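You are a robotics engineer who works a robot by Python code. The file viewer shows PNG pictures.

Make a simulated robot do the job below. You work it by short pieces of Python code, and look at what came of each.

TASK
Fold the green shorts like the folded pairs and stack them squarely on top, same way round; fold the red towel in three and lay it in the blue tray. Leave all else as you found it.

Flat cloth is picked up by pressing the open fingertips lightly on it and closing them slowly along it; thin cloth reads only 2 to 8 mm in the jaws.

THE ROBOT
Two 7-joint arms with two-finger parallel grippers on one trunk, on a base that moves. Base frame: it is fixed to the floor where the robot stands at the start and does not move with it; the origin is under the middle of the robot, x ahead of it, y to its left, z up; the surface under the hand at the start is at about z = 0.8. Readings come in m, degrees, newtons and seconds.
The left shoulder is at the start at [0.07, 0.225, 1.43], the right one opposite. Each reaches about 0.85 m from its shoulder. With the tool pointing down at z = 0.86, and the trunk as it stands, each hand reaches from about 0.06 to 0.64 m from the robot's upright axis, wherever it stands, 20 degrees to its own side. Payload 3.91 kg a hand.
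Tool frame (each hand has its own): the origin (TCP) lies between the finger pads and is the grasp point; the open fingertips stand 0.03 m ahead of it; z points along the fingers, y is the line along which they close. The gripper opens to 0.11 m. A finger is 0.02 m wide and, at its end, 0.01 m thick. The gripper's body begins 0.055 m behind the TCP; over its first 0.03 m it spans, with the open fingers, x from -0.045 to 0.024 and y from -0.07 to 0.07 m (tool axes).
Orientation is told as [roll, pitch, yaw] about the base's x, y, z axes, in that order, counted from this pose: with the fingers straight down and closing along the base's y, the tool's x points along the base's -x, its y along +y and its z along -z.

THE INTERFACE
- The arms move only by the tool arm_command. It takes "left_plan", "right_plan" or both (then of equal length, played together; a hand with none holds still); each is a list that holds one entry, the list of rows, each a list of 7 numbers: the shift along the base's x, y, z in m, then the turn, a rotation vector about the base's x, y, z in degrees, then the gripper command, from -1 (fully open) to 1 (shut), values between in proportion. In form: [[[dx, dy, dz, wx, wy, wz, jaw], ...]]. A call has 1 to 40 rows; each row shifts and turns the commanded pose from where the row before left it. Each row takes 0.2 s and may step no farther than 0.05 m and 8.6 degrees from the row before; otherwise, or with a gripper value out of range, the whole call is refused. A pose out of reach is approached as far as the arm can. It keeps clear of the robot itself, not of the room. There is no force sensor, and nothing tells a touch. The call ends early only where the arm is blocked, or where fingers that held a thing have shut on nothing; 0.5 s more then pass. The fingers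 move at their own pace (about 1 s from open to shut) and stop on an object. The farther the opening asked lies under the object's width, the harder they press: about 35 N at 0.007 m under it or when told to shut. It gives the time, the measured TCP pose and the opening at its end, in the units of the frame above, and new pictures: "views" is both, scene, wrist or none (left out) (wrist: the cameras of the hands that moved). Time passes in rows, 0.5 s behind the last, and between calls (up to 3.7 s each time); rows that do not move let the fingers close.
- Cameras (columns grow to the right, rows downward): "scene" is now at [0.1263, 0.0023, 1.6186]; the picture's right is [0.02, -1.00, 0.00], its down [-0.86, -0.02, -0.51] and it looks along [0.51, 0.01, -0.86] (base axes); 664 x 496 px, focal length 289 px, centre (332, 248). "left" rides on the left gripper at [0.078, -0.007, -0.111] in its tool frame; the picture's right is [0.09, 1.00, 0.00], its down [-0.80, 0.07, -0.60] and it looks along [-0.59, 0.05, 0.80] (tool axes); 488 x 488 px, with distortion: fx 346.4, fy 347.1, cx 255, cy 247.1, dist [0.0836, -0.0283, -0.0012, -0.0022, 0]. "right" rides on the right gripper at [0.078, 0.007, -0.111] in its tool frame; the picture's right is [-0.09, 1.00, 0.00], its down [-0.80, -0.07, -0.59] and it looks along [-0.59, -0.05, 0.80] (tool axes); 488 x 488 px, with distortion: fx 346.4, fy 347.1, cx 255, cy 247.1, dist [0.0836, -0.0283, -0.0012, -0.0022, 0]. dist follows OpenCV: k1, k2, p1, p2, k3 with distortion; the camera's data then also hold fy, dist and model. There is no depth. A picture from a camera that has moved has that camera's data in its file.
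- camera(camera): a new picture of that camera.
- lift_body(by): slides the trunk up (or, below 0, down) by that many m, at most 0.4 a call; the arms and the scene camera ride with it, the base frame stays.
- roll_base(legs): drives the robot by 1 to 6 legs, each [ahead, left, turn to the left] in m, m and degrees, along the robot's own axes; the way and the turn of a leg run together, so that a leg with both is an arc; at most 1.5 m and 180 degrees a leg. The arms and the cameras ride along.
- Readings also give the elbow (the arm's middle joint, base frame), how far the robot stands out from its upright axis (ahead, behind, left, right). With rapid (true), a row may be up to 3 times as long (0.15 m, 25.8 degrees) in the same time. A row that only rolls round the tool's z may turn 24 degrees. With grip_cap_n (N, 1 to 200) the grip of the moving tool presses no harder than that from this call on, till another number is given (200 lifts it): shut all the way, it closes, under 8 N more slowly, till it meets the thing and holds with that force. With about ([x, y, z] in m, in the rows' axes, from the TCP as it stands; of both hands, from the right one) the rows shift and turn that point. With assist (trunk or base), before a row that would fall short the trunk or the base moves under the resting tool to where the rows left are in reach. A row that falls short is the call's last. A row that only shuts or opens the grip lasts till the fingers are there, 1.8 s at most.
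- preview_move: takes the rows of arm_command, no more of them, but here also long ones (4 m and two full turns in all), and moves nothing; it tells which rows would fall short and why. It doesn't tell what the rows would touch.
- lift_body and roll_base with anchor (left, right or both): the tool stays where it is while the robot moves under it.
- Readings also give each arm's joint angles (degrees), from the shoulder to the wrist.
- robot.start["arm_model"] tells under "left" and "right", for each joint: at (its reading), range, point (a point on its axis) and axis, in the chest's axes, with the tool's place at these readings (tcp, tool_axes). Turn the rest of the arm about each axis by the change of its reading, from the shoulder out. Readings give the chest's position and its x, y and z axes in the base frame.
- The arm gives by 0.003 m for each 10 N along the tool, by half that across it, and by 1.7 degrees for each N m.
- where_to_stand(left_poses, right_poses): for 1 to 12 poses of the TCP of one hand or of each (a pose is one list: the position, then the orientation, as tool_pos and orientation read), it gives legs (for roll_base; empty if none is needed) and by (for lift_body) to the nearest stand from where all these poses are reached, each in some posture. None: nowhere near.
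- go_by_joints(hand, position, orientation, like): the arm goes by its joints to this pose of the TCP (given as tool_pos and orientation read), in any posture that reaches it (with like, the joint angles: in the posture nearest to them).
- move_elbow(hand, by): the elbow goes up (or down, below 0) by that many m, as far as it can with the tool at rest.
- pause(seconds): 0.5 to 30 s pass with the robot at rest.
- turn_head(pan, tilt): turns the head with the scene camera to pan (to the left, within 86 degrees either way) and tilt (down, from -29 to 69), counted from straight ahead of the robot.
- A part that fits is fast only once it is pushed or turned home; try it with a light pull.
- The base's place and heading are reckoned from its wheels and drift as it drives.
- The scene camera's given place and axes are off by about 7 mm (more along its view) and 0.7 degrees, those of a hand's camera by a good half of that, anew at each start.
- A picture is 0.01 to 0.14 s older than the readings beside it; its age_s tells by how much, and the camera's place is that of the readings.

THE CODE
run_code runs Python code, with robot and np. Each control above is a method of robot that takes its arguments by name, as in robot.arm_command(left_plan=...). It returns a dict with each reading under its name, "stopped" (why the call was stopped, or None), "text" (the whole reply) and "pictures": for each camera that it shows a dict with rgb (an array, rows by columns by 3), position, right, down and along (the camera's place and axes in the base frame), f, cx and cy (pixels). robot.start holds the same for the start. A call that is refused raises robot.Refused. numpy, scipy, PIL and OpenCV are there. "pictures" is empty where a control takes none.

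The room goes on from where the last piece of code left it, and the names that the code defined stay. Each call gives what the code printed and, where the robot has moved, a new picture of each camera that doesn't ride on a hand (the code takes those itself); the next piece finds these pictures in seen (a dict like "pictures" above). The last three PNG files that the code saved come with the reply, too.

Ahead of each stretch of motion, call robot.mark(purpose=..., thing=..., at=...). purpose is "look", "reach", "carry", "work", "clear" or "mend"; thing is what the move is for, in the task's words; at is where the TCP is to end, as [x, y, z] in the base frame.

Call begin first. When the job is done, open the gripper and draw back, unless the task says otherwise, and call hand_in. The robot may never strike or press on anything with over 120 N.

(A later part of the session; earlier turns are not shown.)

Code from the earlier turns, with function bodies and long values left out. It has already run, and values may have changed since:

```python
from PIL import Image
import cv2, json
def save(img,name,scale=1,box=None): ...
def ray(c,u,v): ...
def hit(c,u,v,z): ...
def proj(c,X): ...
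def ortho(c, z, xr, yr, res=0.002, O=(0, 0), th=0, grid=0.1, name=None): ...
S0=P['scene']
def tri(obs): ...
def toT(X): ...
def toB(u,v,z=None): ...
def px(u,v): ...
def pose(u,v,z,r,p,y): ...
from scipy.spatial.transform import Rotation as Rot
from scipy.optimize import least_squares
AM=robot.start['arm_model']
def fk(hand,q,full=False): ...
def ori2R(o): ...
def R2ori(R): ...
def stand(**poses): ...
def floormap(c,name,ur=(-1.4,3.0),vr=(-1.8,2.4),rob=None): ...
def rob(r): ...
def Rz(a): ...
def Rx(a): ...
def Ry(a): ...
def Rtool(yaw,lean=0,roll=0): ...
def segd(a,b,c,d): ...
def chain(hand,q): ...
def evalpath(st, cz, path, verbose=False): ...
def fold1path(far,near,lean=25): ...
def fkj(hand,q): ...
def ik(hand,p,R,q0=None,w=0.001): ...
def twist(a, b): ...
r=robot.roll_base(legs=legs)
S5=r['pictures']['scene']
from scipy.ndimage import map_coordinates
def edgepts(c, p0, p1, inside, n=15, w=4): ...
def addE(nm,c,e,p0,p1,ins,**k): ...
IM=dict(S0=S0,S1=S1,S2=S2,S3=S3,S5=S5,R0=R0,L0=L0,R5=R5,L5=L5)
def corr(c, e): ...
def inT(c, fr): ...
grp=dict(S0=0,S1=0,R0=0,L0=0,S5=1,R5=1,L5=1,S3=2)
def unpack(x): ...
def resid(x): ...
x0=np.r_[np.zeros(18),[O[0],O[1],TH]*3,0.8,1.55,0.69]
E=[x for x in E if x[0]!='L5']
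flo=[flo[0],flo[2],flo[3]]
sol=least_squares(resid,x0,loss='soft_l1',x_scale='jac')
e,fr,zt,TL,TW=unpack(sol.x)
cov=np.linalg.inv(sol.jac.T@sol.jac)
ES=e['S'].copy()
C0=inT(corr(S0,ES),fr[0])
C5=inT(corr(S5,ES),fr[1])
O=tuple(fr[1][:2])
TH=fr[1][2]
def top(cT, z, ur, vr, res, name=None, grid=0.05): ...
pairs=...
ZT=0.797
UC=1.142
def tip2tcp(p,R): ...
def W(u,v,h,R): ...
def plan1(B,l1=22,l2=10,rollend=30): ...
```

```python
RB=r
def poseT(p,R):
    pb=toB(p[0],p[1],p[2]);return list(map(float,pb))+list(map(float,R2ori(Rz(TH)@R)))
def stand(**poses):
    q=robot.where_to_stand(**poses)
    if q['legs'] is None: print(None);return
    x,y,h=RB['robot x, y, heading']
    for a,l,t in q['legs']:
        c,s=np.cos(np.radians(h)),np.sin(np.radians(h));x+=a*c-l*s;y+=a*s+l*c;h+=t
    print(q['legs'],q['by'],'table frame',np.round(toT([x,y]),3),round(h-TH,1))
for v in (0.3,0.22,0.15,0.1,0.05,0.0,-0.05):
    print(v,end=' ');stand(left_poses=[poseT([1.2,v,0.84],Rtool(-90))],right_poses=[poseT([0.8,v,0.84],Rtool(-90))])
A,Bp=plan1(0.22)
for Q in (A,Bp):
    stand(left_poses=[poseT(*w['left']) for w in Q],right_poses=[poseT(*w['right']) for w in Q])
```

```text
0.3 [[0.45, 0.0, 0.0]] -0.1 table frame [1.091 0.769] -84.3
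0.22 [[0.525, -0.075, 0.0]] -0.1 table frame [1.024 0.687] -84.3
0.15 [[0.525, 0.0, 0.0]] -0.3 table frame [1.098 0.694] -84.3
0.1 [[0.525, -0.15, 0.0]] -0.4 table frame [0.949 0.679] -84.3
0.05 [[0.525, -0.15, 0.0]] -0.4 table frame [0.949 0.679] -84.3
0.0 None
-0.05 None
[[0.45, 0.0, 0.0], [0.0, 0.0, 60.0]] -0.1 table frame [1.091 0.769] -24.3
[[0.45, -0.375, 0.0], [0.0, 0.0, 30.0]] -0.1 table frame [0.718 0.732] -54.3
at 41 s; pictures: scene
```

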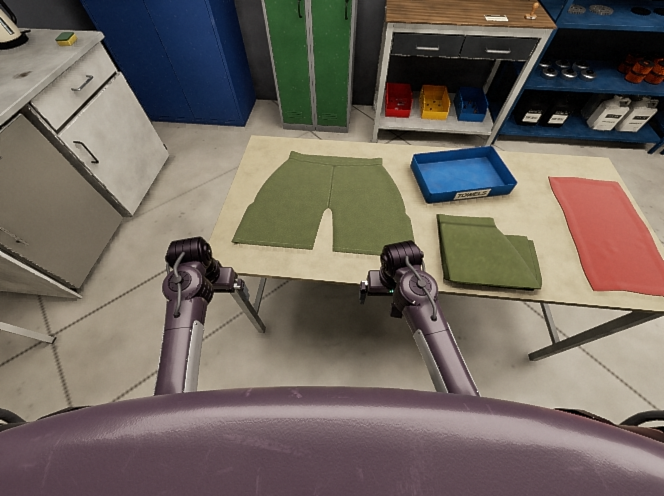

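```python
def margin(hand,q):
    rg=np.array(AM[hand]['range']);return float(np.min(np.minimum(q-rg[:,0],rg[:,1]-q)))
def ev(st,cz,path,verbose=False):
    Rb=Rz(st[2]);c=np.array([st[0],st[1],cz]);q={'left':None,'right':None};worst=0;cl=9;mg=99;el=180;xm=9
    for wp in path:
        ch={}
        for h,(p,R) in wp.items():
            pl=Rb.T@(np.array(p)-c);q[h],e=ik(h,pl,Rb.T@R,q[h]);worst=max(worst,e);ch[h]=chain(h,q[h]);mg=min(mg,margin(h,q[h]));el=min(el,q[h][3]);xm=min(xm,ch[h][3][0])
            if verbose: print(h,np.round(p,3),'rel',pl.round(2),np.round(q[h]),round(e,4),'elbow',np.round(ch[h][1]+[0,0,cz],2))
        if len(ch)==2:
            d=min(segd(ch['left'][i],ch['left'][i+1],ch['right'][j],ch['right'][j+1]) for i in range(5) for j in range(5));cl=min(cl,d)
            if verbose: print('   clear',round(d,3))
    return [round(float(x),3) for x in (worst,cl,mg,el,xm)]
def plan2(st,dth,o1=0.105,rl=20,rr=25,l1=20,l2=12):
    # ride = turn by dth about a centre on the seam line, which takes G1 from +o1 to -o1
    rad=o1/np.tan(np.radians(dth/2));cen=np.array([UC,0.135-rad]);o2=o1*(rad+0.415)/rad
    h2=min(0.16,np.sqrt(max(0.235**2-o2**2,0.002)))
    A=[{'right':W(1.317,0.135,0.0,Rtool(-90,l1)),'left':W(1.432,0.55,0.0,Rtool(-90,l2))},
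       {'right':W(1.287,0.135,0.0,Rtool(-90,l1)),'left':W(1.402,0.55,0.0,Rtool(-90,l2))},
       {'right':W(UC+o1,0.135,0.085,Rtool(-90-dth/2,l1+5)),'left':W(UC+o2,0.55,h2,Rtool(-90-dth/2,28))}]
    Bp=[{'right':W(UC-o1,0.135,0.085,Rtool(-90+dth/2,l1+5)),'left':W(UC-o2,0.55,h2,Rtool(-90+dth/2,28))},
       {'right':W(0.997,0.135,0.02,Rtool(-90,l1,rr)),'left':W(0.882,0.55,0.02,Rtool(-90,l2,rl))}]
    p=cen+Rz(dth)[:2,:2]@(np.array(st[:2])-cen)
    return A,Bp,(p[0],p[1],st[2]+dth)
res=[]
for dth in (12,20):
  for cz in (1.3,1.36):
    for h in (-75,-65,-55):
        for u in (1.07,1.14):
          for v in (0.79,0.83):
            A,Bp,en=plan2((u,v,h),dth);a=ev((u,v,h),cz,A)
            if a[0]>0.002: continue
            b=ev(en,cz,Bp)
            if b[0]<0.01: print(dth,cz,(u,v,h),np.round(en,2),a,b)
```

```text
12 1.3 (1.14, 0.83, -65) [  0.79   0.79 -53.  ] [0.0, 0.252, 3.891, 22.645, 0.229] [0.0, 0.096, 3.903, 64.558, 0.17]
12 1.3 (1.07, 0.79, -55) [  0.73   0.74 -43.  ] [0.0, 0.281, 2.109, 39.839, 0.245] [0.0, 0.156, 2.084, 73.496, 0.157]
12 1.3 (1.07, 0.83, -55) [  0.72   0.78 -43.  ] [0.0, 0.275, 8.655, 17.398, 0.278] [0.0, 0.139, 8.651, 64.03, 0.189]
12 1.3 (1.14, 0.79, -55) [  0.8    0.75 -43.  ] [0.0, 0.264, 3.393, 59.51, 0.205] [0.0, 0.085, 3.424, 85.454, 0.116]
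12 1.3 (1.14, 0.83, -55) [  0.79   0.79 -43.  ] [0.0, 0.249, 9.822, 47.709, 0.238] [0.0, 0.074, 9.841, 76.728, 0.149]
12 1.36 (1.14, 0.79, -65) [  0.8    0.75 -53.  ] [0.0, 0.269, 7.957, 18.495, 0.193] [0.0, 0.132, 6.616, 65.476, 0.133]
12 1.36 (1.07, 0.79, -55) [  0.73   0.74 -43.  ] [0.001, 0.282, 5.767, 7.767, 0.245] [0.0, 0.175, 9.644, 64.183, 0.157]
12 1.36 (1.14, 0.79, -55) [  0.8    0.75 -43.  ] [0.0, 0.264, 11.06, 45.034, 0.205] [0.0, 0.115, 10.955, 76.941, 0.117]
12 1.36 (1.14, 0.83, -55) [  0.79   0.79 -43.  ] [0.0, 0.255, 16.841, 27.751, 0.238] [0.0, 0.109, 16.745, 67.888, 0.149]
20 1.3 (1.14, 0.83, -65) [  0.7    0.75 -45.  ] [0.0, 0.272, 3.414, 22.645, 0.245] [0.0, 0.169, 3.421, 62.85, 0.188]
20 1.3 (1.07, 0.79, -55) [  0.65   0.69 -35.  ] [0.0, 0.297, 3.8, 39.839, 0.267] [0.0, 0.235, 3.771, 71.817, 0.187]
20 1.3 (1.07, 0.83, -55) [  0.63   0.73 -35.  ] [0.0, 0.293, 10.227, 17.398, 0.3] [0.0, 0.214, 10.221, 62.161, 0.219]
20 1.3 (1.14, 0.79, -55) [  0.71   0.71 -35.  ] [0.0, 0.285, 3.166, 59.51, 0.227] [0.0, 0.171, 3.188, 84.165, 0.146]
20 1.3 (1.14, 0.83, -55) [  0.7    0.75 -35.  ] [0.0, 0.271, 9.651, 47.709, 0.26] [0.0, 0.151, 9.675, 75.334, 0.179]
20 1.36 (1.14, 0.79, -65) [  0.71   0.71 -45.  ] [0.0, 0.287, 5.941, 18.495, 0.209] [0.0, 0.197, 5.908, 63.744, 0.151]
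20 1.36 (1.07, 0.79, -55) [  0.65   0.69 -35.  ] [0.001, 0.297, 5.767, 7.767, 0.267] [0.0, 0.213, 7.925, 62.269, 0.187]
20 1.36 (1.14, 0.79, -55) [  0.71   0.71 -35.  ] [0.0, 0.283, 10.875, 45.034, 0.227] [0.0, 0.185, 10.865, 75.495, 0.146]
20 1.36 (1.14, 0.83, -55) [  0.7    0.75 -35.  ] [0.0, 0.275, 16.759, 27.751, 0.26] [0.0, 0.171, 16.751, 66.327, 0.179]
at 41 s; pictures: none, as the robot has not moved
```

```python
def register(pic,name=None,update=True,w0=8):
    global O,TH
    cb=corr(pic,ES);f=np.array([O[0],O[1],TH]);img=pic['rgb'].astype(float)
    hsv=cv2.cvtColor(pic['rgb'],cv2.COLOR_RGB2HSV)
    beige=(hsv[...,0]>14)&(hsv[...,0]<30)&(hsv[...,1]>35)&(hsv[...,1]<110)&(hsv[...,2]>140)
    for w in (w0,3):
        c=inT(cb,f);obs=[]
        for ed,a,b,nin in (('v0',(0.02,0),(TL-.02,0),(0,1)),('vW',(0.02,TW),(TL-.02,TW),(0,-1)),('u0',(0,0.02),(0,TW-.02),(1,0)),('uL',(TL,0.02),(TL,TW-.02),(-1,0))):
            a=np.array(a);b=np.array(b);t=(b-a)/np.linalg.norm(b-a)
            for s in np.arange(0,np.linalg.norm(b-a),0.03):
                X=np.r_[a+s*t,ZT]
                if (X-c['position'])@c['along']<0.2: continue
                p=proj(c,X)-0.5
                if not(14<p[0]<650 and 14<p[1]<482): continue
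                p1=proj(c,X+np.r_[t*0.002,0])-0.5;pi=proj(c,X+np.r_[np.array(nin)*0.02,0])
                q=edgepts(pic,p,p1,pi,n=1,w=w)[0]
                tt=(p1-p)/np.linalg.norm(p1-p);nn=np.array([-tt[1],tt[0]]);nn*=np.sign(nn@(pi-p))
                i=(q+3*nn).astype(int);o=(q-3.5*nn).astype(int)
                oh=hsv[o[1],o[0]];orgb=img[o[1],o[0]]
                if beige[i[1],i[0]] and not beige[o[1],o[0]] and not(orgb[2]>orgb[1]+3) and not(oh[1]>110 and oh[2]>70): obs.append((ed,q))
        def rs(x):
            c=inT(cb,x);out=[]
            for ed,q in obs:
                X=hit(c,q[0],q[1],ZT);out.append({'u0':X[0],'uL':X[0]-TL,'v0':X[1],'vW':X[1]-TW}[ed]/0.0015)
            cp=c['position'];cp0=inT(cb,[O[0],O[1],TH])['position']
            return np.r_[out,(cp-cp0)[:2]/0.03,(x[2]-TH)/2]
        s=least_squares(rs,f,loss='cauchy',x_scale=[.01,.01,1]);f=s.x
    d=inT(cb,f)['position']-inT(cb,[O[0],O[1],TH])['position']
    print('register: shift',d[:2].round(4),'turn',round(TH-f[2],2),{e:(sum(o[0]==e for o in obs),round(float(np.median([v for o,v in zip(obs,s.fun) if o[0]==e]))*1.5,1)) for e in set(o[0] for o in obs)})
    if update: O=(f[0],f[1]);TH=f[2]
    return inT(cb,f)
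C=register(S5,update=False)
robot.mark(purpose="reach",thing="green shorts",at=list(map(float,toB(1.317,0.135,0.83))))
r=robot.roll_base(legs=[twist(rob(RB),(1.14,0.835,-56))]);RB=r
S6=r['pictures']['scene'];print(r['stopped'],r['time_s'],rob(r))
C6=register(S6);print(rob(r));print(r['text'])
top(C6,ZT+0.005,(0.4,1.6),(-0.03,0.72),0.001,'a.png')
```

```text
Traceback (most recent call last):
  File "code22", line 33, in <module>
    C=register(S5,update=False)
  File "code22", line 17, in register
    q=edgepts(pic,p,p1,pi,n=1,w=w)[0]
      ~~~~~~~^^^^^^^^^^^^^^^^^^^^^
  File "code16", line 14, in edgepts
    out.append(p0+a*d+nn*np.average((s[:-12]+0.6)[m],weights=g[m]))
                         ~~~~~~~~~~^^^^^^^^^^^^^^^^^^^^^^^^^^^^^^^
ZeroDivisionError: Weights sum to zero, can't be normalized
at 41 s; pictures: none, as the robot has not moved
```

```python
def edgepts(c,p0,p1,inside,n=15,w=4):
    if '_f' not in c:
        img=c['rgb'].astype(float);c['_f']=(img[...,0]+img[...,1])/2-img[...,2]+0.25*img.mean(2)
    f=c['_f']
    p0=np.array(p0,float);p1=np.array(p1,float);d=p1-p0;t=d/np.linalg.norm(d);nn=np.array([-t[1],t[0]])
    if nn@(np.array(inside)-p0)>0: nn=-nn
    out=[];s=np.arange(-w,w+.01,0.1)
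    for a in np.linspace(0,1,n):
        pr=0
        for k in (-2,-1,0,1,2):
            q=p0+a*d+k*t+s[:,None]*nn;pr=pr+map_coordinates(f,[q[:,1],q[:,0]],order=1)
        g=np.maximum(pr[:-12]-pr[12:],1e-6);i=np.argmax(g);m=g>0.8*g[i];m&=np.abs(np.arange(len(g))-i)<12
        out.append(p0+a*d+nn*np.average((s[:-12]+0.6)[m],weights=g[m]))
    return np.array(out)+0.5
C=register(S5,update=False);print(twist(rob(RB),(1.14,0.835,-56)))
```

```text
register: shift [0.0022 0.0002] turn 0.04 {'uL': (1, -0.0), 'v0': (5, -0.9), 'vW': (31, 0.1)}
[0.3948462914176257, -0.041837572138273584, 28.28911528994263]
at 41 s; pictures: none, as the robot has not moved
```

```python
def register(pic,update=True,w0=8):
    global O,TH
    cb=corr(pic,ES);f=np.array([O[0],O[1],TH]);img=pic['rgb'].astype(float)
    hsv=cv2.cvtColor(cv2.GaussianBlur(pic['rgb'],(3,3),0),cv2.COLOR_RGB2HSV).astype(float)
    beige=(hsv[...,0]>14)&(hsv[...,0]<30)&(hsv[...,1]>35)&(hsv[...,1]<110)&(hsv[...,2]>140)
    for w in (w0,3):
        c=inT(cb,f);obs=[]
        for ed,a,b,nin in (('v0',(0.02,0),(TL-.02,0),(0,1)),('vW',(0.02,TW),(TL-.02,TW),(0,-1)),('u0',(0,0.02),(0,TW-.02),(1,0)),('uL',(TL,0.02),(TL,TW-.02),(-1,0))):
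            a=np.array(a);b=np.array(b);t=(b-a)/np.linalg.norm(b-a)
            for s in np.arange(0,np.linalg.norm(b-a),0.025):
                X=np.r_[a+s*t,ZT]
                if (X-c['position'])@c['along']<0.2: continue
                p=proj(c,X)-0.5
                if not(14<p[0]<650 and 14<p[1]<482): continue
                p1=proj(c,X+np.r_[t*0.002,0])-0.5;pi=proj(c,X+np.r_[np.array(nin)*0.02,0])
                q=edgepts(pic,p,p1,pi,n=1,w=w)[0]
                tt=(p1-p)/np.linalg.norm(p1-p);nn=np.array([-tt[1],tt[0]]);nn*=np.sign(nn@(pi-p))
                i=(q+3*nn).astype(int);o=(q-3.5*nn).astype(int)
                oh=hsv[o[1],o[0]];ih=hsv[i[1],i[0]];orgb=img[o[1],o[0]]
                if beige[i[1],i[0]] and (oh[1]<ih[1]-12 or oh[2]<ih[2]-50) and not(orgb[2]>orgb[1]+3) and not(oh[1]>100 and oh[2]>70): obs.append((ed,q))
        def rs(x):
            c=inT(cb,x);out=[]
            for ed,q in obs:
                X=hit(c,q[0],q[1],ZT);out.append({'u0':X[0],'uL':X[0]-TL,'v0':X[1],'vW':X[1]-TW}[ed]/0.0015)
            cp=c['position'];cp0=inT(cb,[O[0],O[1],TH])['position']
            return np.r_[out,(cp-cp0)[:2]/0.03,(x[2]-TH)/2]
        s=least_squares(rs,f,loss='cauchy',x_scale=[.01,.01,1]);f=s.x
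    d=inT(cb,f)['position']-inT(cb,[O[0],O[1],TH])['position']
    print('register: shift',d[:2].round(4),'turn',round(TH-f[2],2),{e:(sum(o[0]==e for o in obs),round(float(np.median([v for o,v in zip(obs,s.fun) if o[0]==e]))*1.5,1)) for e in set(o[0] for o in obs)})
    if update: O=(f[0],f[1]);TH=f[2]
    return inT(cb,f)
C=register(S5,update=False)
robot.mark(purpose="reach",thing="green shorts",at=list(map(float,toB(1.317,0.135,0.83))))
r=robot.roll_base(legs=[twist(rob(RB),(1.14,0.835,-56))]);RB=r
S6=r['pictures']['scene'];print(r['stopped'],r['time_s'],rob(r));print(r['text'])
C6=register(S6);print(rob(r))
top(C6,ZT+0.005,(0.4,1.6),(-0.03,0.72),0.001,'a.png');
```

```text
register: shift [ 0.0002 -0.    ] turn -0.0 {'uL': (24, 0.2), 'u0': (9, -4.7), 'v0': (35, -0.1), 'vW': (41, -0.0)}
None 43.7 [  1.13887295   0.838661   -56.28911529]
time_s: 43.7
left_tool_pos: [2.0593, -0.289, 0.945]
left_orientation: [-0.1, 0.0, -83.7]
left_grip_width: 0.11
left_joint angles: [-4.5, -0.5, 8.6, 98.7, 3.8, -94.2, -12.4]
left_elbow: [1.961, 0.06, 1.13]
right_tool_pos: [1.6363, -0.3307, 0.94]
right_orientation: [-0.1, 0.1, -83.7]
right_grip_width: 0.11
right_joint angles: [-4.3, 1.1, -13.7, 97.8, 0.4, -93.4, 13.3]
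right_elbow: [1.512, 0.009, 1.13]
trunk travel left (down, up): [-0.925, 0.015]
robot x, y, heading: [1.7286, 0.0993, -83.6]
stands out: [0.47, 0.26, 0.36, 0.28]
chest position: [1.7309, 0.0986, 1.4302]
chest axes: [[0.1102, -0.9939, -0.0015], [0.9939, 0.1102, -0.0006], [0.0008, -0.0014, 1.0]]
head pan, tilt: [0.0, 57.1]
register: shift [0.0006 0.001 ] turn 0.18 {'uL': (26, 0.0), 'v0': (36, -0.2), 'vW': (8, 1.2)}
[  1.13916951   0.83941507 -56.11404044]
at 44 s; pictures: scene, a.png
```

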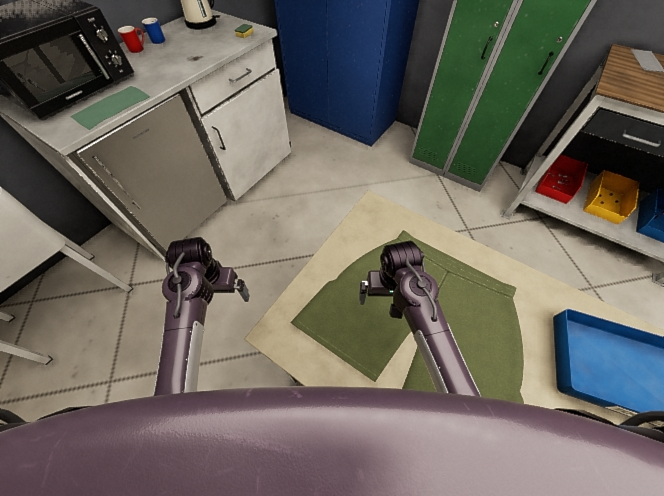

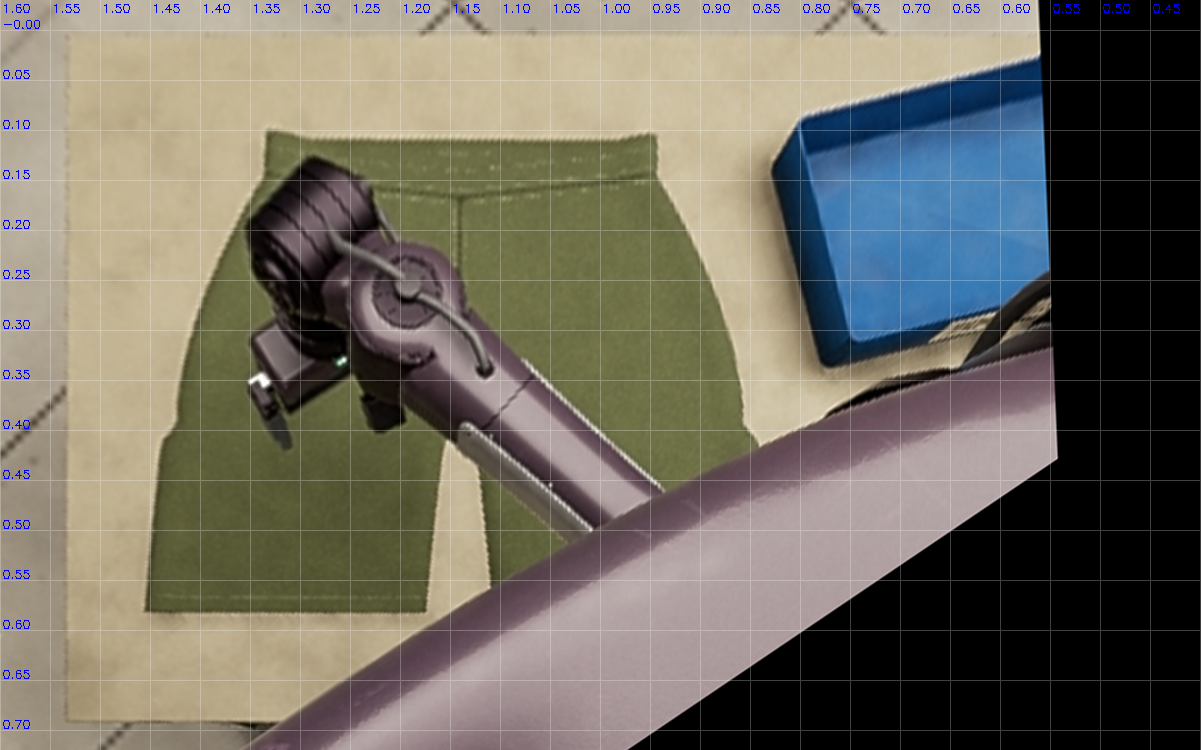

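```python
from scipy.spatial.transform import Slerp, RotationSpline
from scipy.interpolate import PchipInterpolator
CMD={};JAW={'left':-1.0,'right':-1.0}
def jaw(w): return float(np.clip(1-2*w/0.11,-1,1))
def sync(r):
    global RB;RB=r
    for h in('left','right'): CMD[h]=(np.array(r[h+'_tool_pos']),ori2R(r[h+'_orientation']))
def B2T(p,R): return np.r_[toT(p),p[2]],Rz(-TH)@R
def T2B(p,R): return toB(p[0],p[1],p[2]),Rz(TH)@R
def meas(h,r=None):
    r=r or RB;return B2T(np.array(r[h+'_tool_pos']),ori2R(r[h+'_orientation']))
def tipof(p,R): return p+0.03*R[:,2]
def rows(h,wps,n,ease=True):
    # wps: list of (t in 0..1, (p,R) in the table frame, jaw or None); smooth path from the commanded pose
    ts=[0]+[w[0] for w in wps];PB=[CMD[h]]+[T2B(*w[1]) for w in wps]
    js=[JAW[h]]
    for w in wps: js.append(js[-1] if len(w)<3 or w[2] is None else w[2])
    pi=PchipInterpolator(ts,np.array([p for p,R in PB]));R0=PB[0][1]
    ri=PchipInterpolator(ts,np.array([Rot.from_matrix(R@R0.T).as_rotvec() for p,R in PB]))
    s=np.arange(1,n+1)/n
    if ease: s=0.5*s+0.5*(0.5-0.5*np.cos(np.pi*s))
    out=[];p0,Rp=PB[0]
    for x in s:
        p=pi(x);R=Rot.from_rotvec(ri(x)).as_matrix()@R0
        out.append([*map(float,p-p0),*map(float,np.degrees(Rot.from_matrix(R@Rp.T).as_rotvec())),float(np.interp(x,ts,js))]);p0,Rp=p,R
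    return out,(p0,Rp),js[-1]
def show(r):
    print('t',r['time_s'],'stopped',r['stopped'],'chest z',r['chest position'][2])
    for h in('left','right'):
        p,R=meas(h,r);pc,Rc=B2T(*CMD[h])
        print(' ',h,'tip',tipof(p,R).round(4),'lag mm',((p-pc)*1000).round(1),'deg',np.degrees(Rot.from_matrix(R@Rc.T).as_rotvec()).round(1),'w',r[h+'_grip_width'],'q',r[h+'_joint angles'])
def go(n,left=None,right=None,preview=False,ease=True,views=None,**kw):
    global RB
    pl={};new={}
    for h,w in(('left',left),('right',right)):
        if w is not None:
            rw,c,j=rows(h,w,n,ease);pl[h+'_plan']=[rw];new[h]=(c,j);a=np.array(rw)
            m=(np.linalg.norm(a[:,:3],axis=1).max(),np.linalg.norm(a[:,3:6],axis=1).max())
            if preview or m[0]>0.05 or m[1]>8.6: print(h,'max step',np.round(m,3))
    if preview:
        print(robot.preview_move(**pl)['text']);return
    if views: kw['views']=views
    r=robot.arm_command(**pl,**kw);RB=r
    for h,(c,j) in new.items(): CMD[h]=c;JAW[h]=j
    show(r);return r
sync(r)
R6=robot.camera(camera='right')['pictures']['right'];save(R6['rgb'],'a.png',2)
RF=Rtool(-90,20);RN=Rtool(-90,12)
preL=[(1,W(1.432,0.55,0.13,RN),jaw(0.06))];preR=[(1,W(1.317,0.135,0.13,RF),jaw(0.06))]
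go(10,preL,preR,preview=True)
st=rob(RB);A,Bp,en=plan2(st,20);print(en)
print(ev(st,1.35,A,True));print(ev(en,1.35,Bp,True))
```

```text
left max step [0.026 4.554]
right max step [0.035 4.982]
every row is in reach
(np.float64(0.6947483450971284), np.float64(0.7600534458768119), np.float64(-36.11404044067818))
right [1.317 0.145 0.825] rel [ 0.68 -0.24 -0.52] [ 46.  -0. -13.  22.   7. -53.  38.] 0.0001 elbow [ 0.3  -0.22  1.16]
left [1.432 0.556 0.826] rel [ 0.4   0.09 -0.52] [-12.   0. -18.  98.  -0. -75. -16.] 0.0 elbow [0.03 0.22 1.05]
   clear 0.333
right [1.287 0.145 0.825] rel [ 0.66 -0.26 -0.52] [ 38.   3. -11.  36.   7. -58.  36.] 0.0 elbow [ 0.27 -0.24  1.13]
left [1.402 0.556 0.826] rel [ 0.38  0.06 -0.52] [-12.   2. -24.  99.   3. -75. -13.] 0.0 elbow [0.02 0.23 1.05]
   clear 0.324
right [1.249 0.147 0.909] rel [ 0.64 -0.29 -0.44] [ 28.  10. -16.  64.  17. -74.  39.] 0.0 elbow [ 0.22 -0.27  1.1 ]
left [1.323 0.564 0.977] rel [ 0.33 -0.   -0.37] [-20.   9. -36. 128.   3. -78. -11.] 0.0 elbow [-0.02  0.26  1.07]
   clear 0.274
[0.0, 0.274, 16.267, 22.329, 0.267]
right [1.035 0.147 0.909] rel [ 0.64 -0.29 -0.44] [ 28.   9. -15.  64.  20. -74.  36.] 0.0 elbow [ 0.22 -0.27  1.1 ]
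left [0.961 0.564 0.977] rel [ 0.33 -0.   -0.37] [-20.   9. -35. 128.  -2. -78.  -8.] 0.0 elbow [-0.02  0.26  1.07]
   clear 0.271
right [0.985 0.145 0.843] rel [ 0.6  -0.33 -0.51] [ 13.  -2.  18.  71.  -3. -53.  42.] 0.0 elbow [ 0.15 -0.22  1.06]
left [0.872 0.556 0.845] rel [ 0.26 -0.06 -0.51] [ 23.  16. -96. 100.  17. -85.  23.] 0.0 elbow [0.18 0.29 1.08]
   clear 0.166
[0.0, 0.166, 16.264, 64.105, 0.189]
at 44 s; pictures: scene, a.png
```

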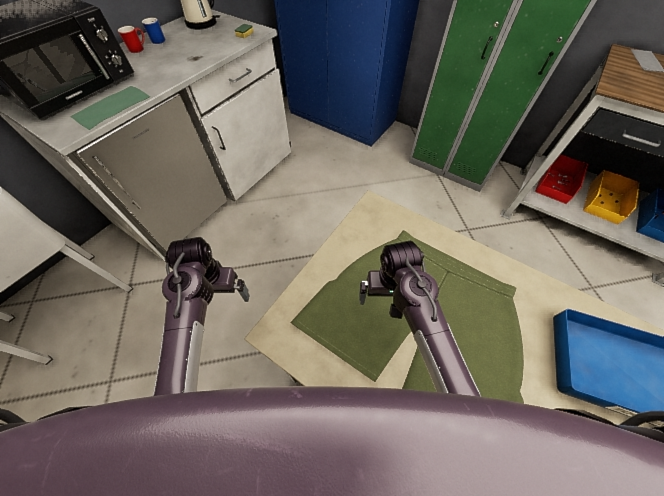

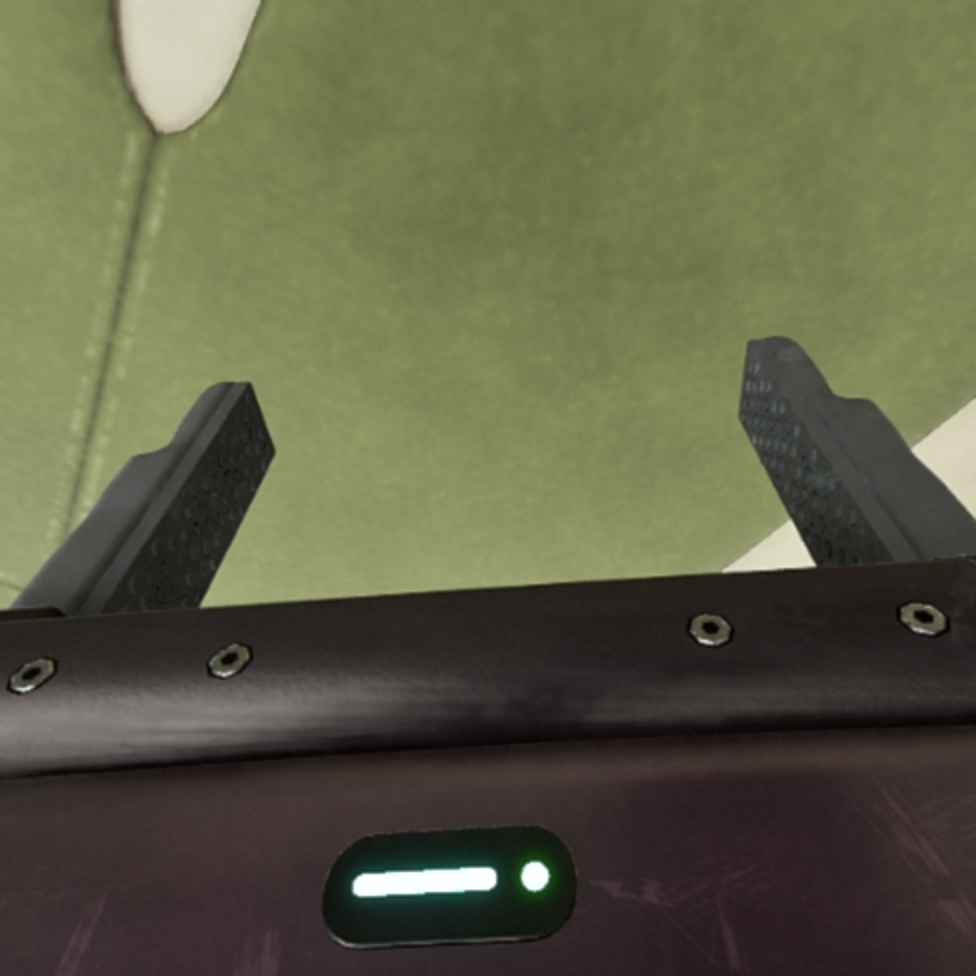

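```python
def toolproj(pic,h,X,r=None):
    r=r or RB;p=np.array(r[h+'_tool_pos']);R=ori2R(r[h+'_orientation']);return proj(pic,p+np.array(X)@R.T)
print(toolproj(R6,'right',[[.01,-.055,.03],[-.01,-.055,.03],[.01,.055,.03],[-.01,.055,.03]]).round(1))
print('crotch',tri([(inT(R6,[*O,TH]),158/2,133/2),(C5,215+568/5,125+413/5)]))
preL=[(1,W(1.432,0.55,0.145,RN),jaw(0.06))];preR=[(1,W(1.317,0.135,0.145,RF),jaw(0.06))]
r=go(9,preL,preR)
r=robot.lift_body(by=-0.10);sync(r);show(r)
def wrist(name='w.png',sc=1.4):
    global WL,WR
    WL=robot.camera(camera='left')['pictures']['left'];WR=robot.camera(camera='right')['pictures']['right']
    save(np.hstack([WL['rgb'][:340],WR['rgb'][:340]]),name,sc)
wrist()
cl=inT(WL,[*O,TH]);cr=inT(WR,[*O,TH])
Image.fromarray(np.hstack([top(cl,ZT+0.006,(1.3,1.55),(0.45,0.7),0.0004),top(cr,ZT+0.006,(1.2,1.45),(0.05,0.3),0.0004)])).save('b.png')
```

```text
[[132.6 192. ]
 [145.2 229. ]
 [379.5 172.2]
 [373.9 212. ]]
crotch (array([1.14073414, 0.3938569 , 0.80314389]), [array([ 0.4, -0.1]), array([ 0., -0.])])
t 46.0 stopped None chest z 1.4302
  left tip [1.4324 0.5485 0.9413] lag mm [ 0.3 -1.6 -0.6] deg [ 0.1 -0.2  0.4] w 0.0601 q [-12.1, 1.7, -19.5, 109.1, -2.7, -85.4, -11.5]
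  right tip [1.3172 0.134  0.9411] lag mm [ 0.3 -1.1 -0.9] deg [0.2 0.2 0.1] w 0.0598 q [37.2, 2.0, -12.1, 47.9, 13.4, -69.0, 30.2]
t 47.8 stopped None chest z 1.3305
  left tip [1.4319 0.5485 0.842 ] lag mm [0. 0. 0.] deg [0. 0. 0.] w 0.0601 q [-12.0, 1.5, -20.5, 109.1, 2.5, -85.5, -16.4]
  right tip [1.3166 0.1333 0.8416] lag mm [0. 0. 0.] deg [0. 0. 0.] w 0.0598 q [37.3, 2.1, -12.1, 47.7, 12.9, -69.0, 30.6]
at 48 s; pictures: scene, w.png, b.png
```

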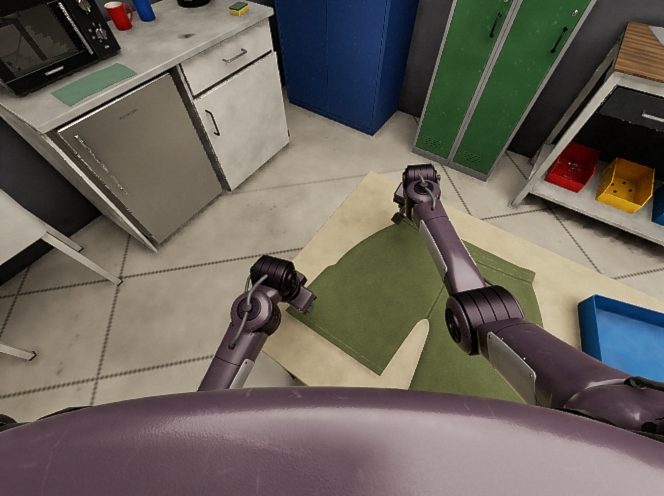

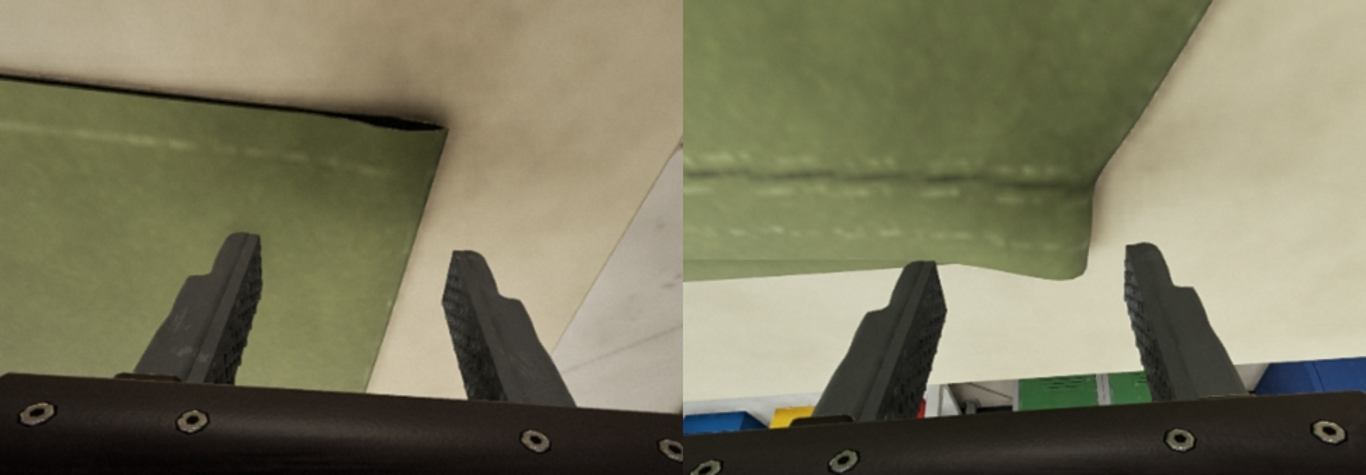

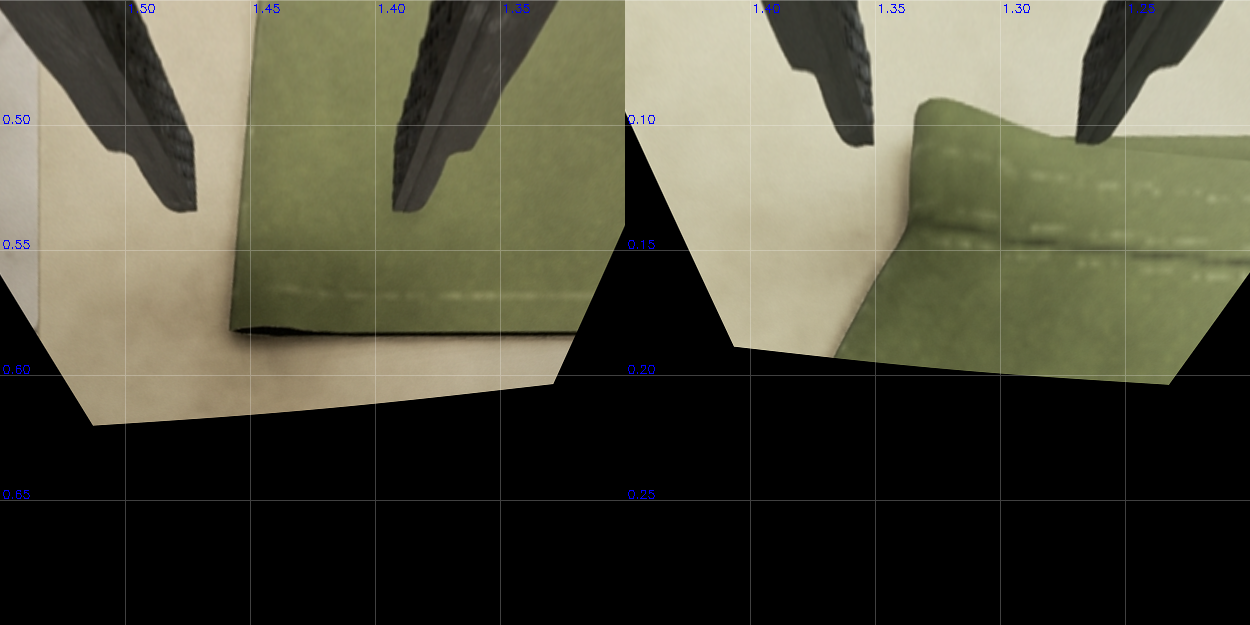

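```python
print(toolproj(WL,'left',[[.01,-.03,.03],[.01,.03,.03]]).round(1),toolproj(WR,'right',[[.01,-.03,.03],[.01,.03,.03]]).round(1))
r=go(6,[(1,W(1.433,0.551,0.001,RN))],[(1,W(1.318,0.136,0.0025,RF))])
wrist()
```

```text
[[189.7 174.5]
 [324.9 185.7]] [[188.4 186.9]
 [322.3 176. ]]
t 49.2 stopped None chest z 1.3305
  left tip [1.4325 0.5505 0.8037] lag mm [-0.2 -0.3  5.7] deg [-0.4  0.6  0.5] w 0.0598 q [-12.6, 0.5, -17.5, 103.0, -3.9, -79.0, -12.6]
  right tip [1.3184 0.1349 0.8055] lag mm [ 0.5 -0.8  5.9] deg [-0.5  0.  -0.3] w 0.0601 q [39.9, 0.6, -12.1, 37.0, 12.4, -60.8, 32.5]
at 49 s; pictures: scene, w.png
```

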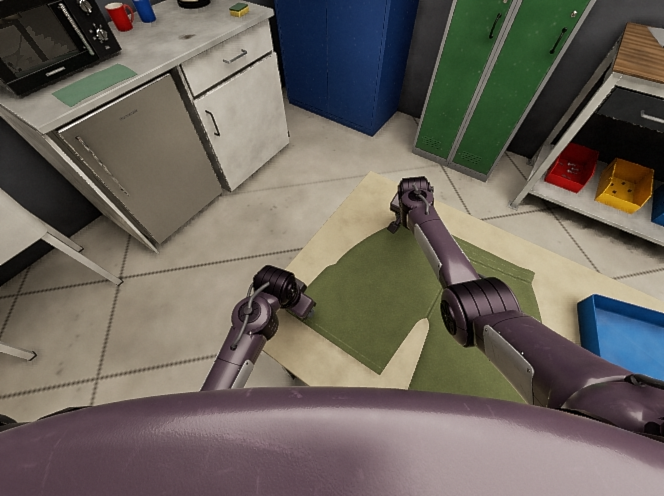

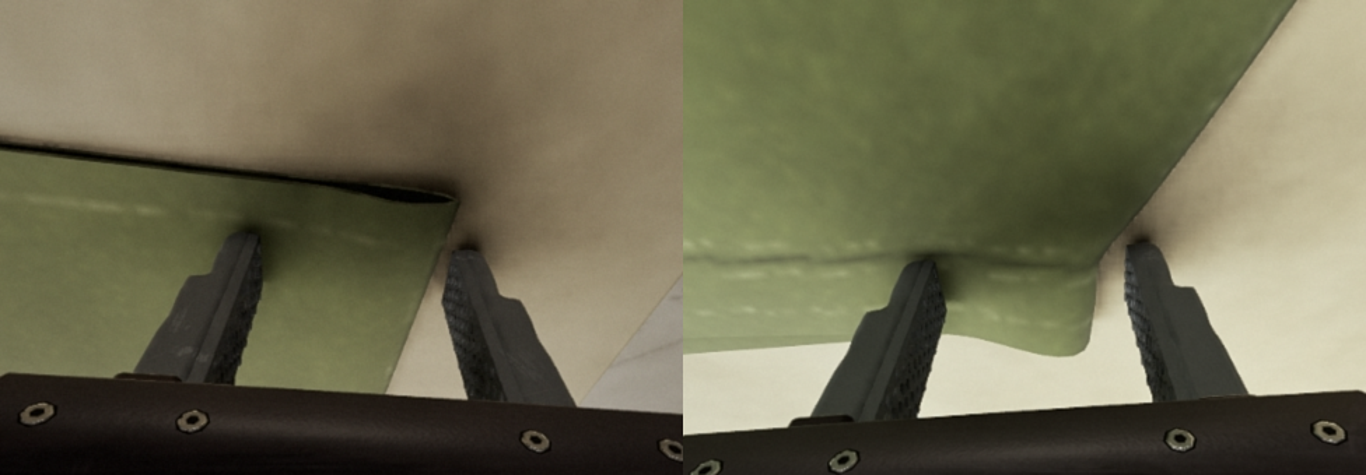

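```python
def raw(plans,**kw):
    # plans: hand -> list of (shift in the table frame, jaw)
    global RB
    pl={h+'_plan':[[[*map(float,Rz(TH)@np.array(d,float)),0,0,0,float(j)] for d,j in L]] for h,L in plans.items()}
    r=robot.arm_command(**pl,**kw);RB=r
    for h,L in plans.items():
        CMD[h]=(CMD[h][0]+Rz(TH)@np.sum([np.array(d,float) for d,j in L],0),CMD[h][1]);JAW[h]=L[-1][1]
    show(r);return r
def pinchrows(w0,shift,dz=0.0,step=0.006):
    ws=list(np.arange(w0-step,0.0125,-step))+[0.0];L=[];prev=[w0]+ws
    for i,w in enumerate(ws+[0.0]):
        dw=0 if i==0 else prev[i-1]-prev[i]
        L.append((np.array(shift,float)*dw/w0+[0,0,dz if i==0 else 0],jaw(w)))
    return L+[((0,0,0),1.0)]*2
robot.mark(purpose="reach",thing="green shorts",at=list(map(float,toB(1.29,0.145,0.833))))
L=pinchrows(0.06,(-0.026,0,0),0.003)
r=raw({'left':L,'right':L})
wrist()
```

```text
t 51.6 stopped None chest z 1.33
  left tip [1.4078 0.5502 0.8044] lag mm [ 0.8 -0.7  3.4] deg [-0.3  0.1  0.4] w 0.004 q [-12.8, 3.7, -24.1, 104.2, -0.5, -78.8, -8.9]
  right tip [1.295  0.1357 0.806 ] lag mm [ 2.7 -0.1  3.4] deg [-0.4 -0.6 -0. ] w 0.0055 q [34.4, 2.8, -9.8, 46.1, 11.6, -63.5, 30.4]
at 52 s; pictures: scene, w.png
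```

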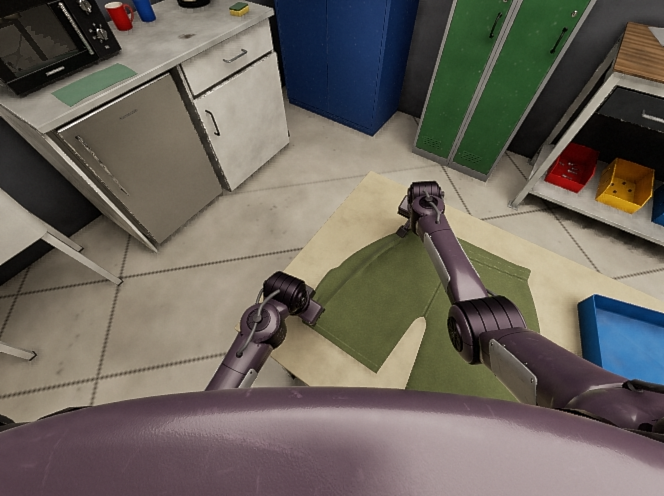

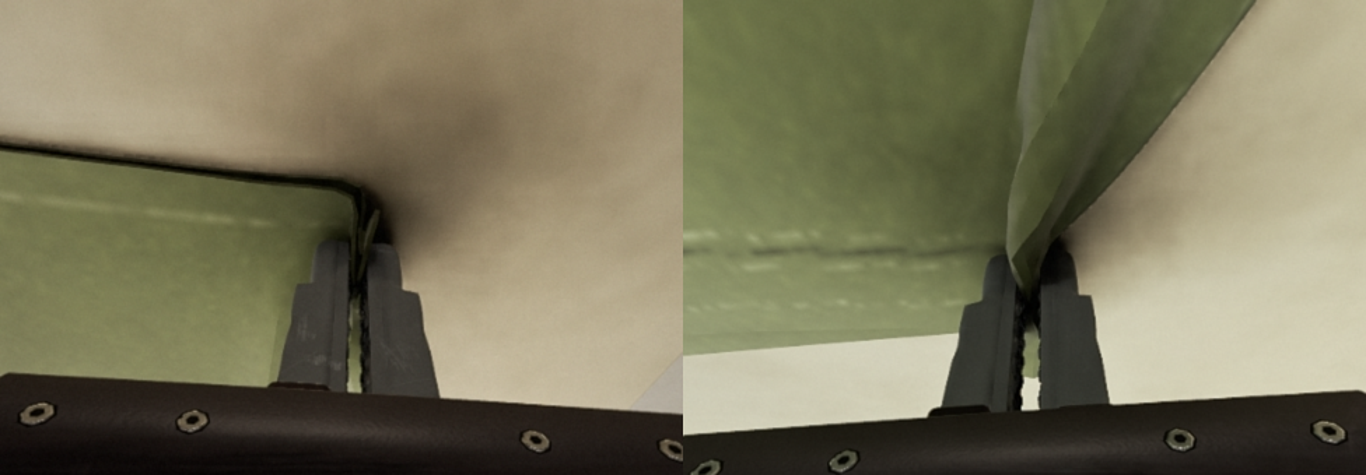

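```python
def scene(): 
    p=robot.camera(camera='scene')['pictures']['scene'];return p,inT(corr(p,ES),[*O,TH])
S7,C7=scene()
top(C7,ZT+0.006,(0.75,1.56),(0.0,0.72),0.0007,'a.png')
save(np.hstack([WL['rgb'][80:280,170:340],WR['rgb'][60:260,170:340]]),'b.png',4)
```

```text
at 52 s; pictures: a.png, b.png
```

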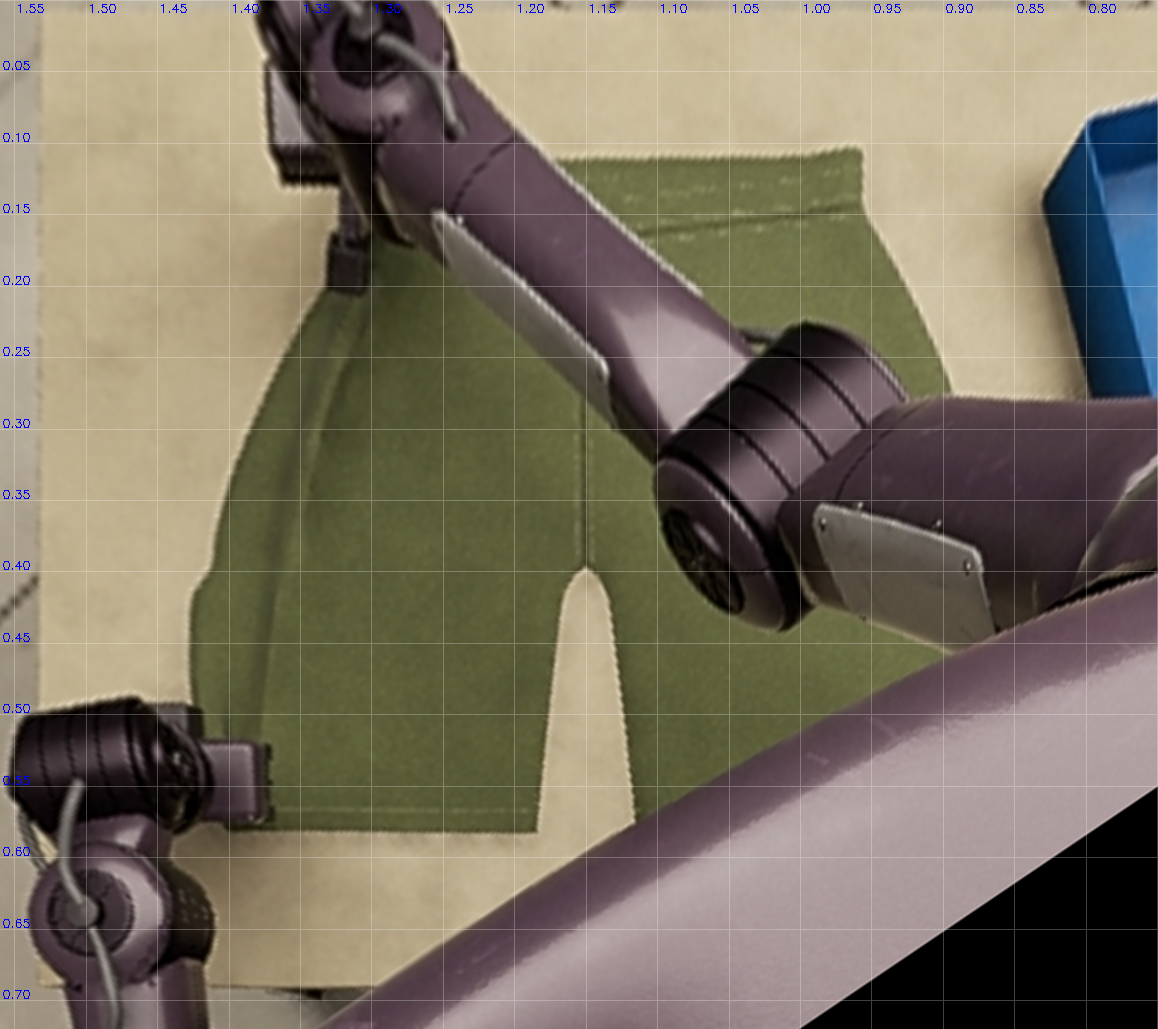

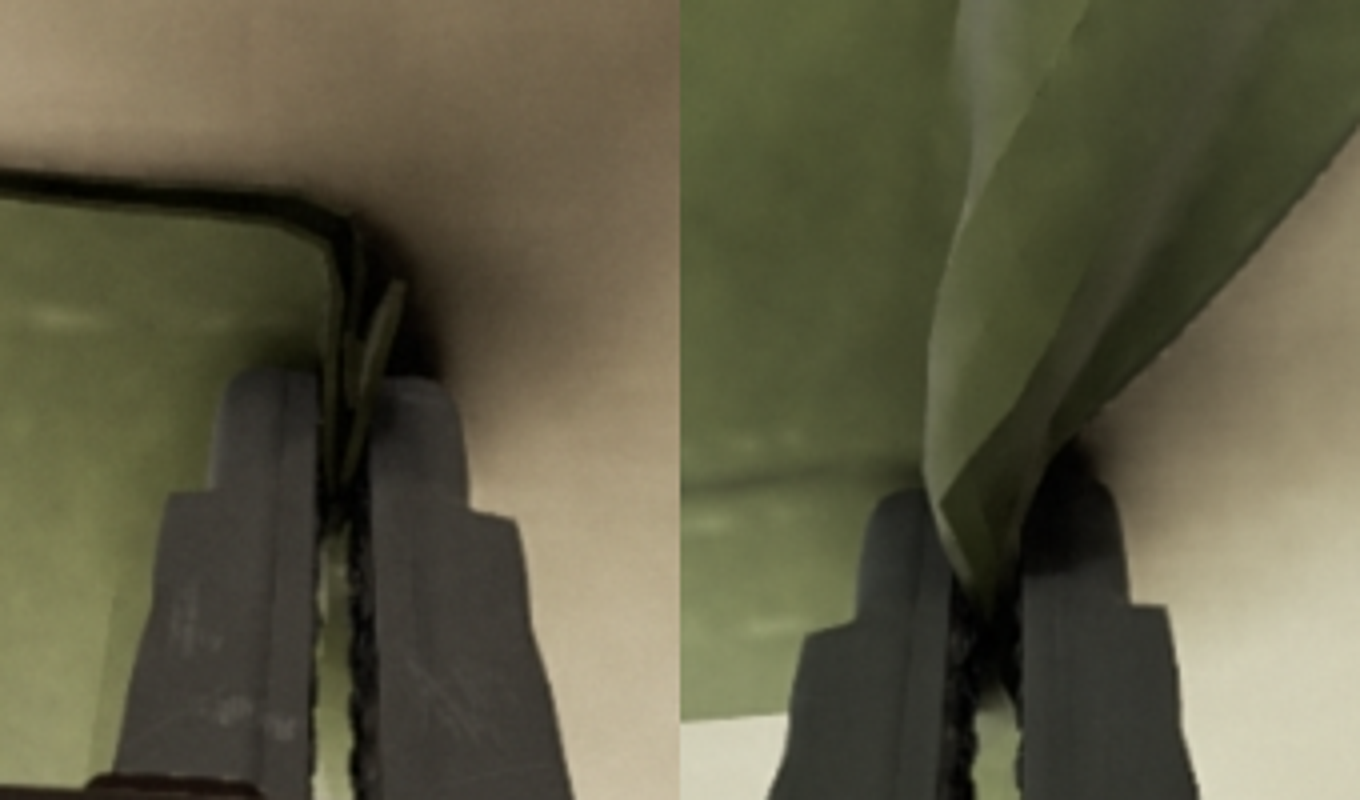

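```python
UC=1.151
robot.mark(purpose="work",thing="green shorts",at=list(map(float,toB(1.007,0.145,0.85))))
o1=0.105;rad=o1/np.tan(np.radians(10));o2=o1*(rad+0.415)/rad
r=go(12,[(0.45,W(UC+0.232,0.551,0.075,Rtool(-94,18))),(1,W(UC+o2,0.551,0.15,Rtool(-100,28)))],
        [(0.45,W(UC+0.132,0.136,0.042,Rtool(-94,22))),(1,W(UC+o1,0.136,0.08,Rtool(-100,25)))])
wrist()
S8,C8=scene();save(S8['rgb'],'a.png',3,(220,150,600,410))
```

```text
t 55.1 stopped None chest z 1.3299
  left tip [1.3291 0.5524 0.9467] lag mm [-0.1  1.5 -0.3] deg [-0.1  0.2  0.4] w 0.0037 q [-21.4, 8.9, -33.3, 131.2, -2.8, -80.7, -7.5]
  right tip [1.256  0.1372 0.8773] lag mm [-0.1  1.2  0.3] deg [-0.  -0.2 -0.2] w 0.0055 q [27.8, 9.0, -16.5, 67.2, 23.9, -76.8, 33.0]
at 55 s; pictures: scene, w.png, a.png
```

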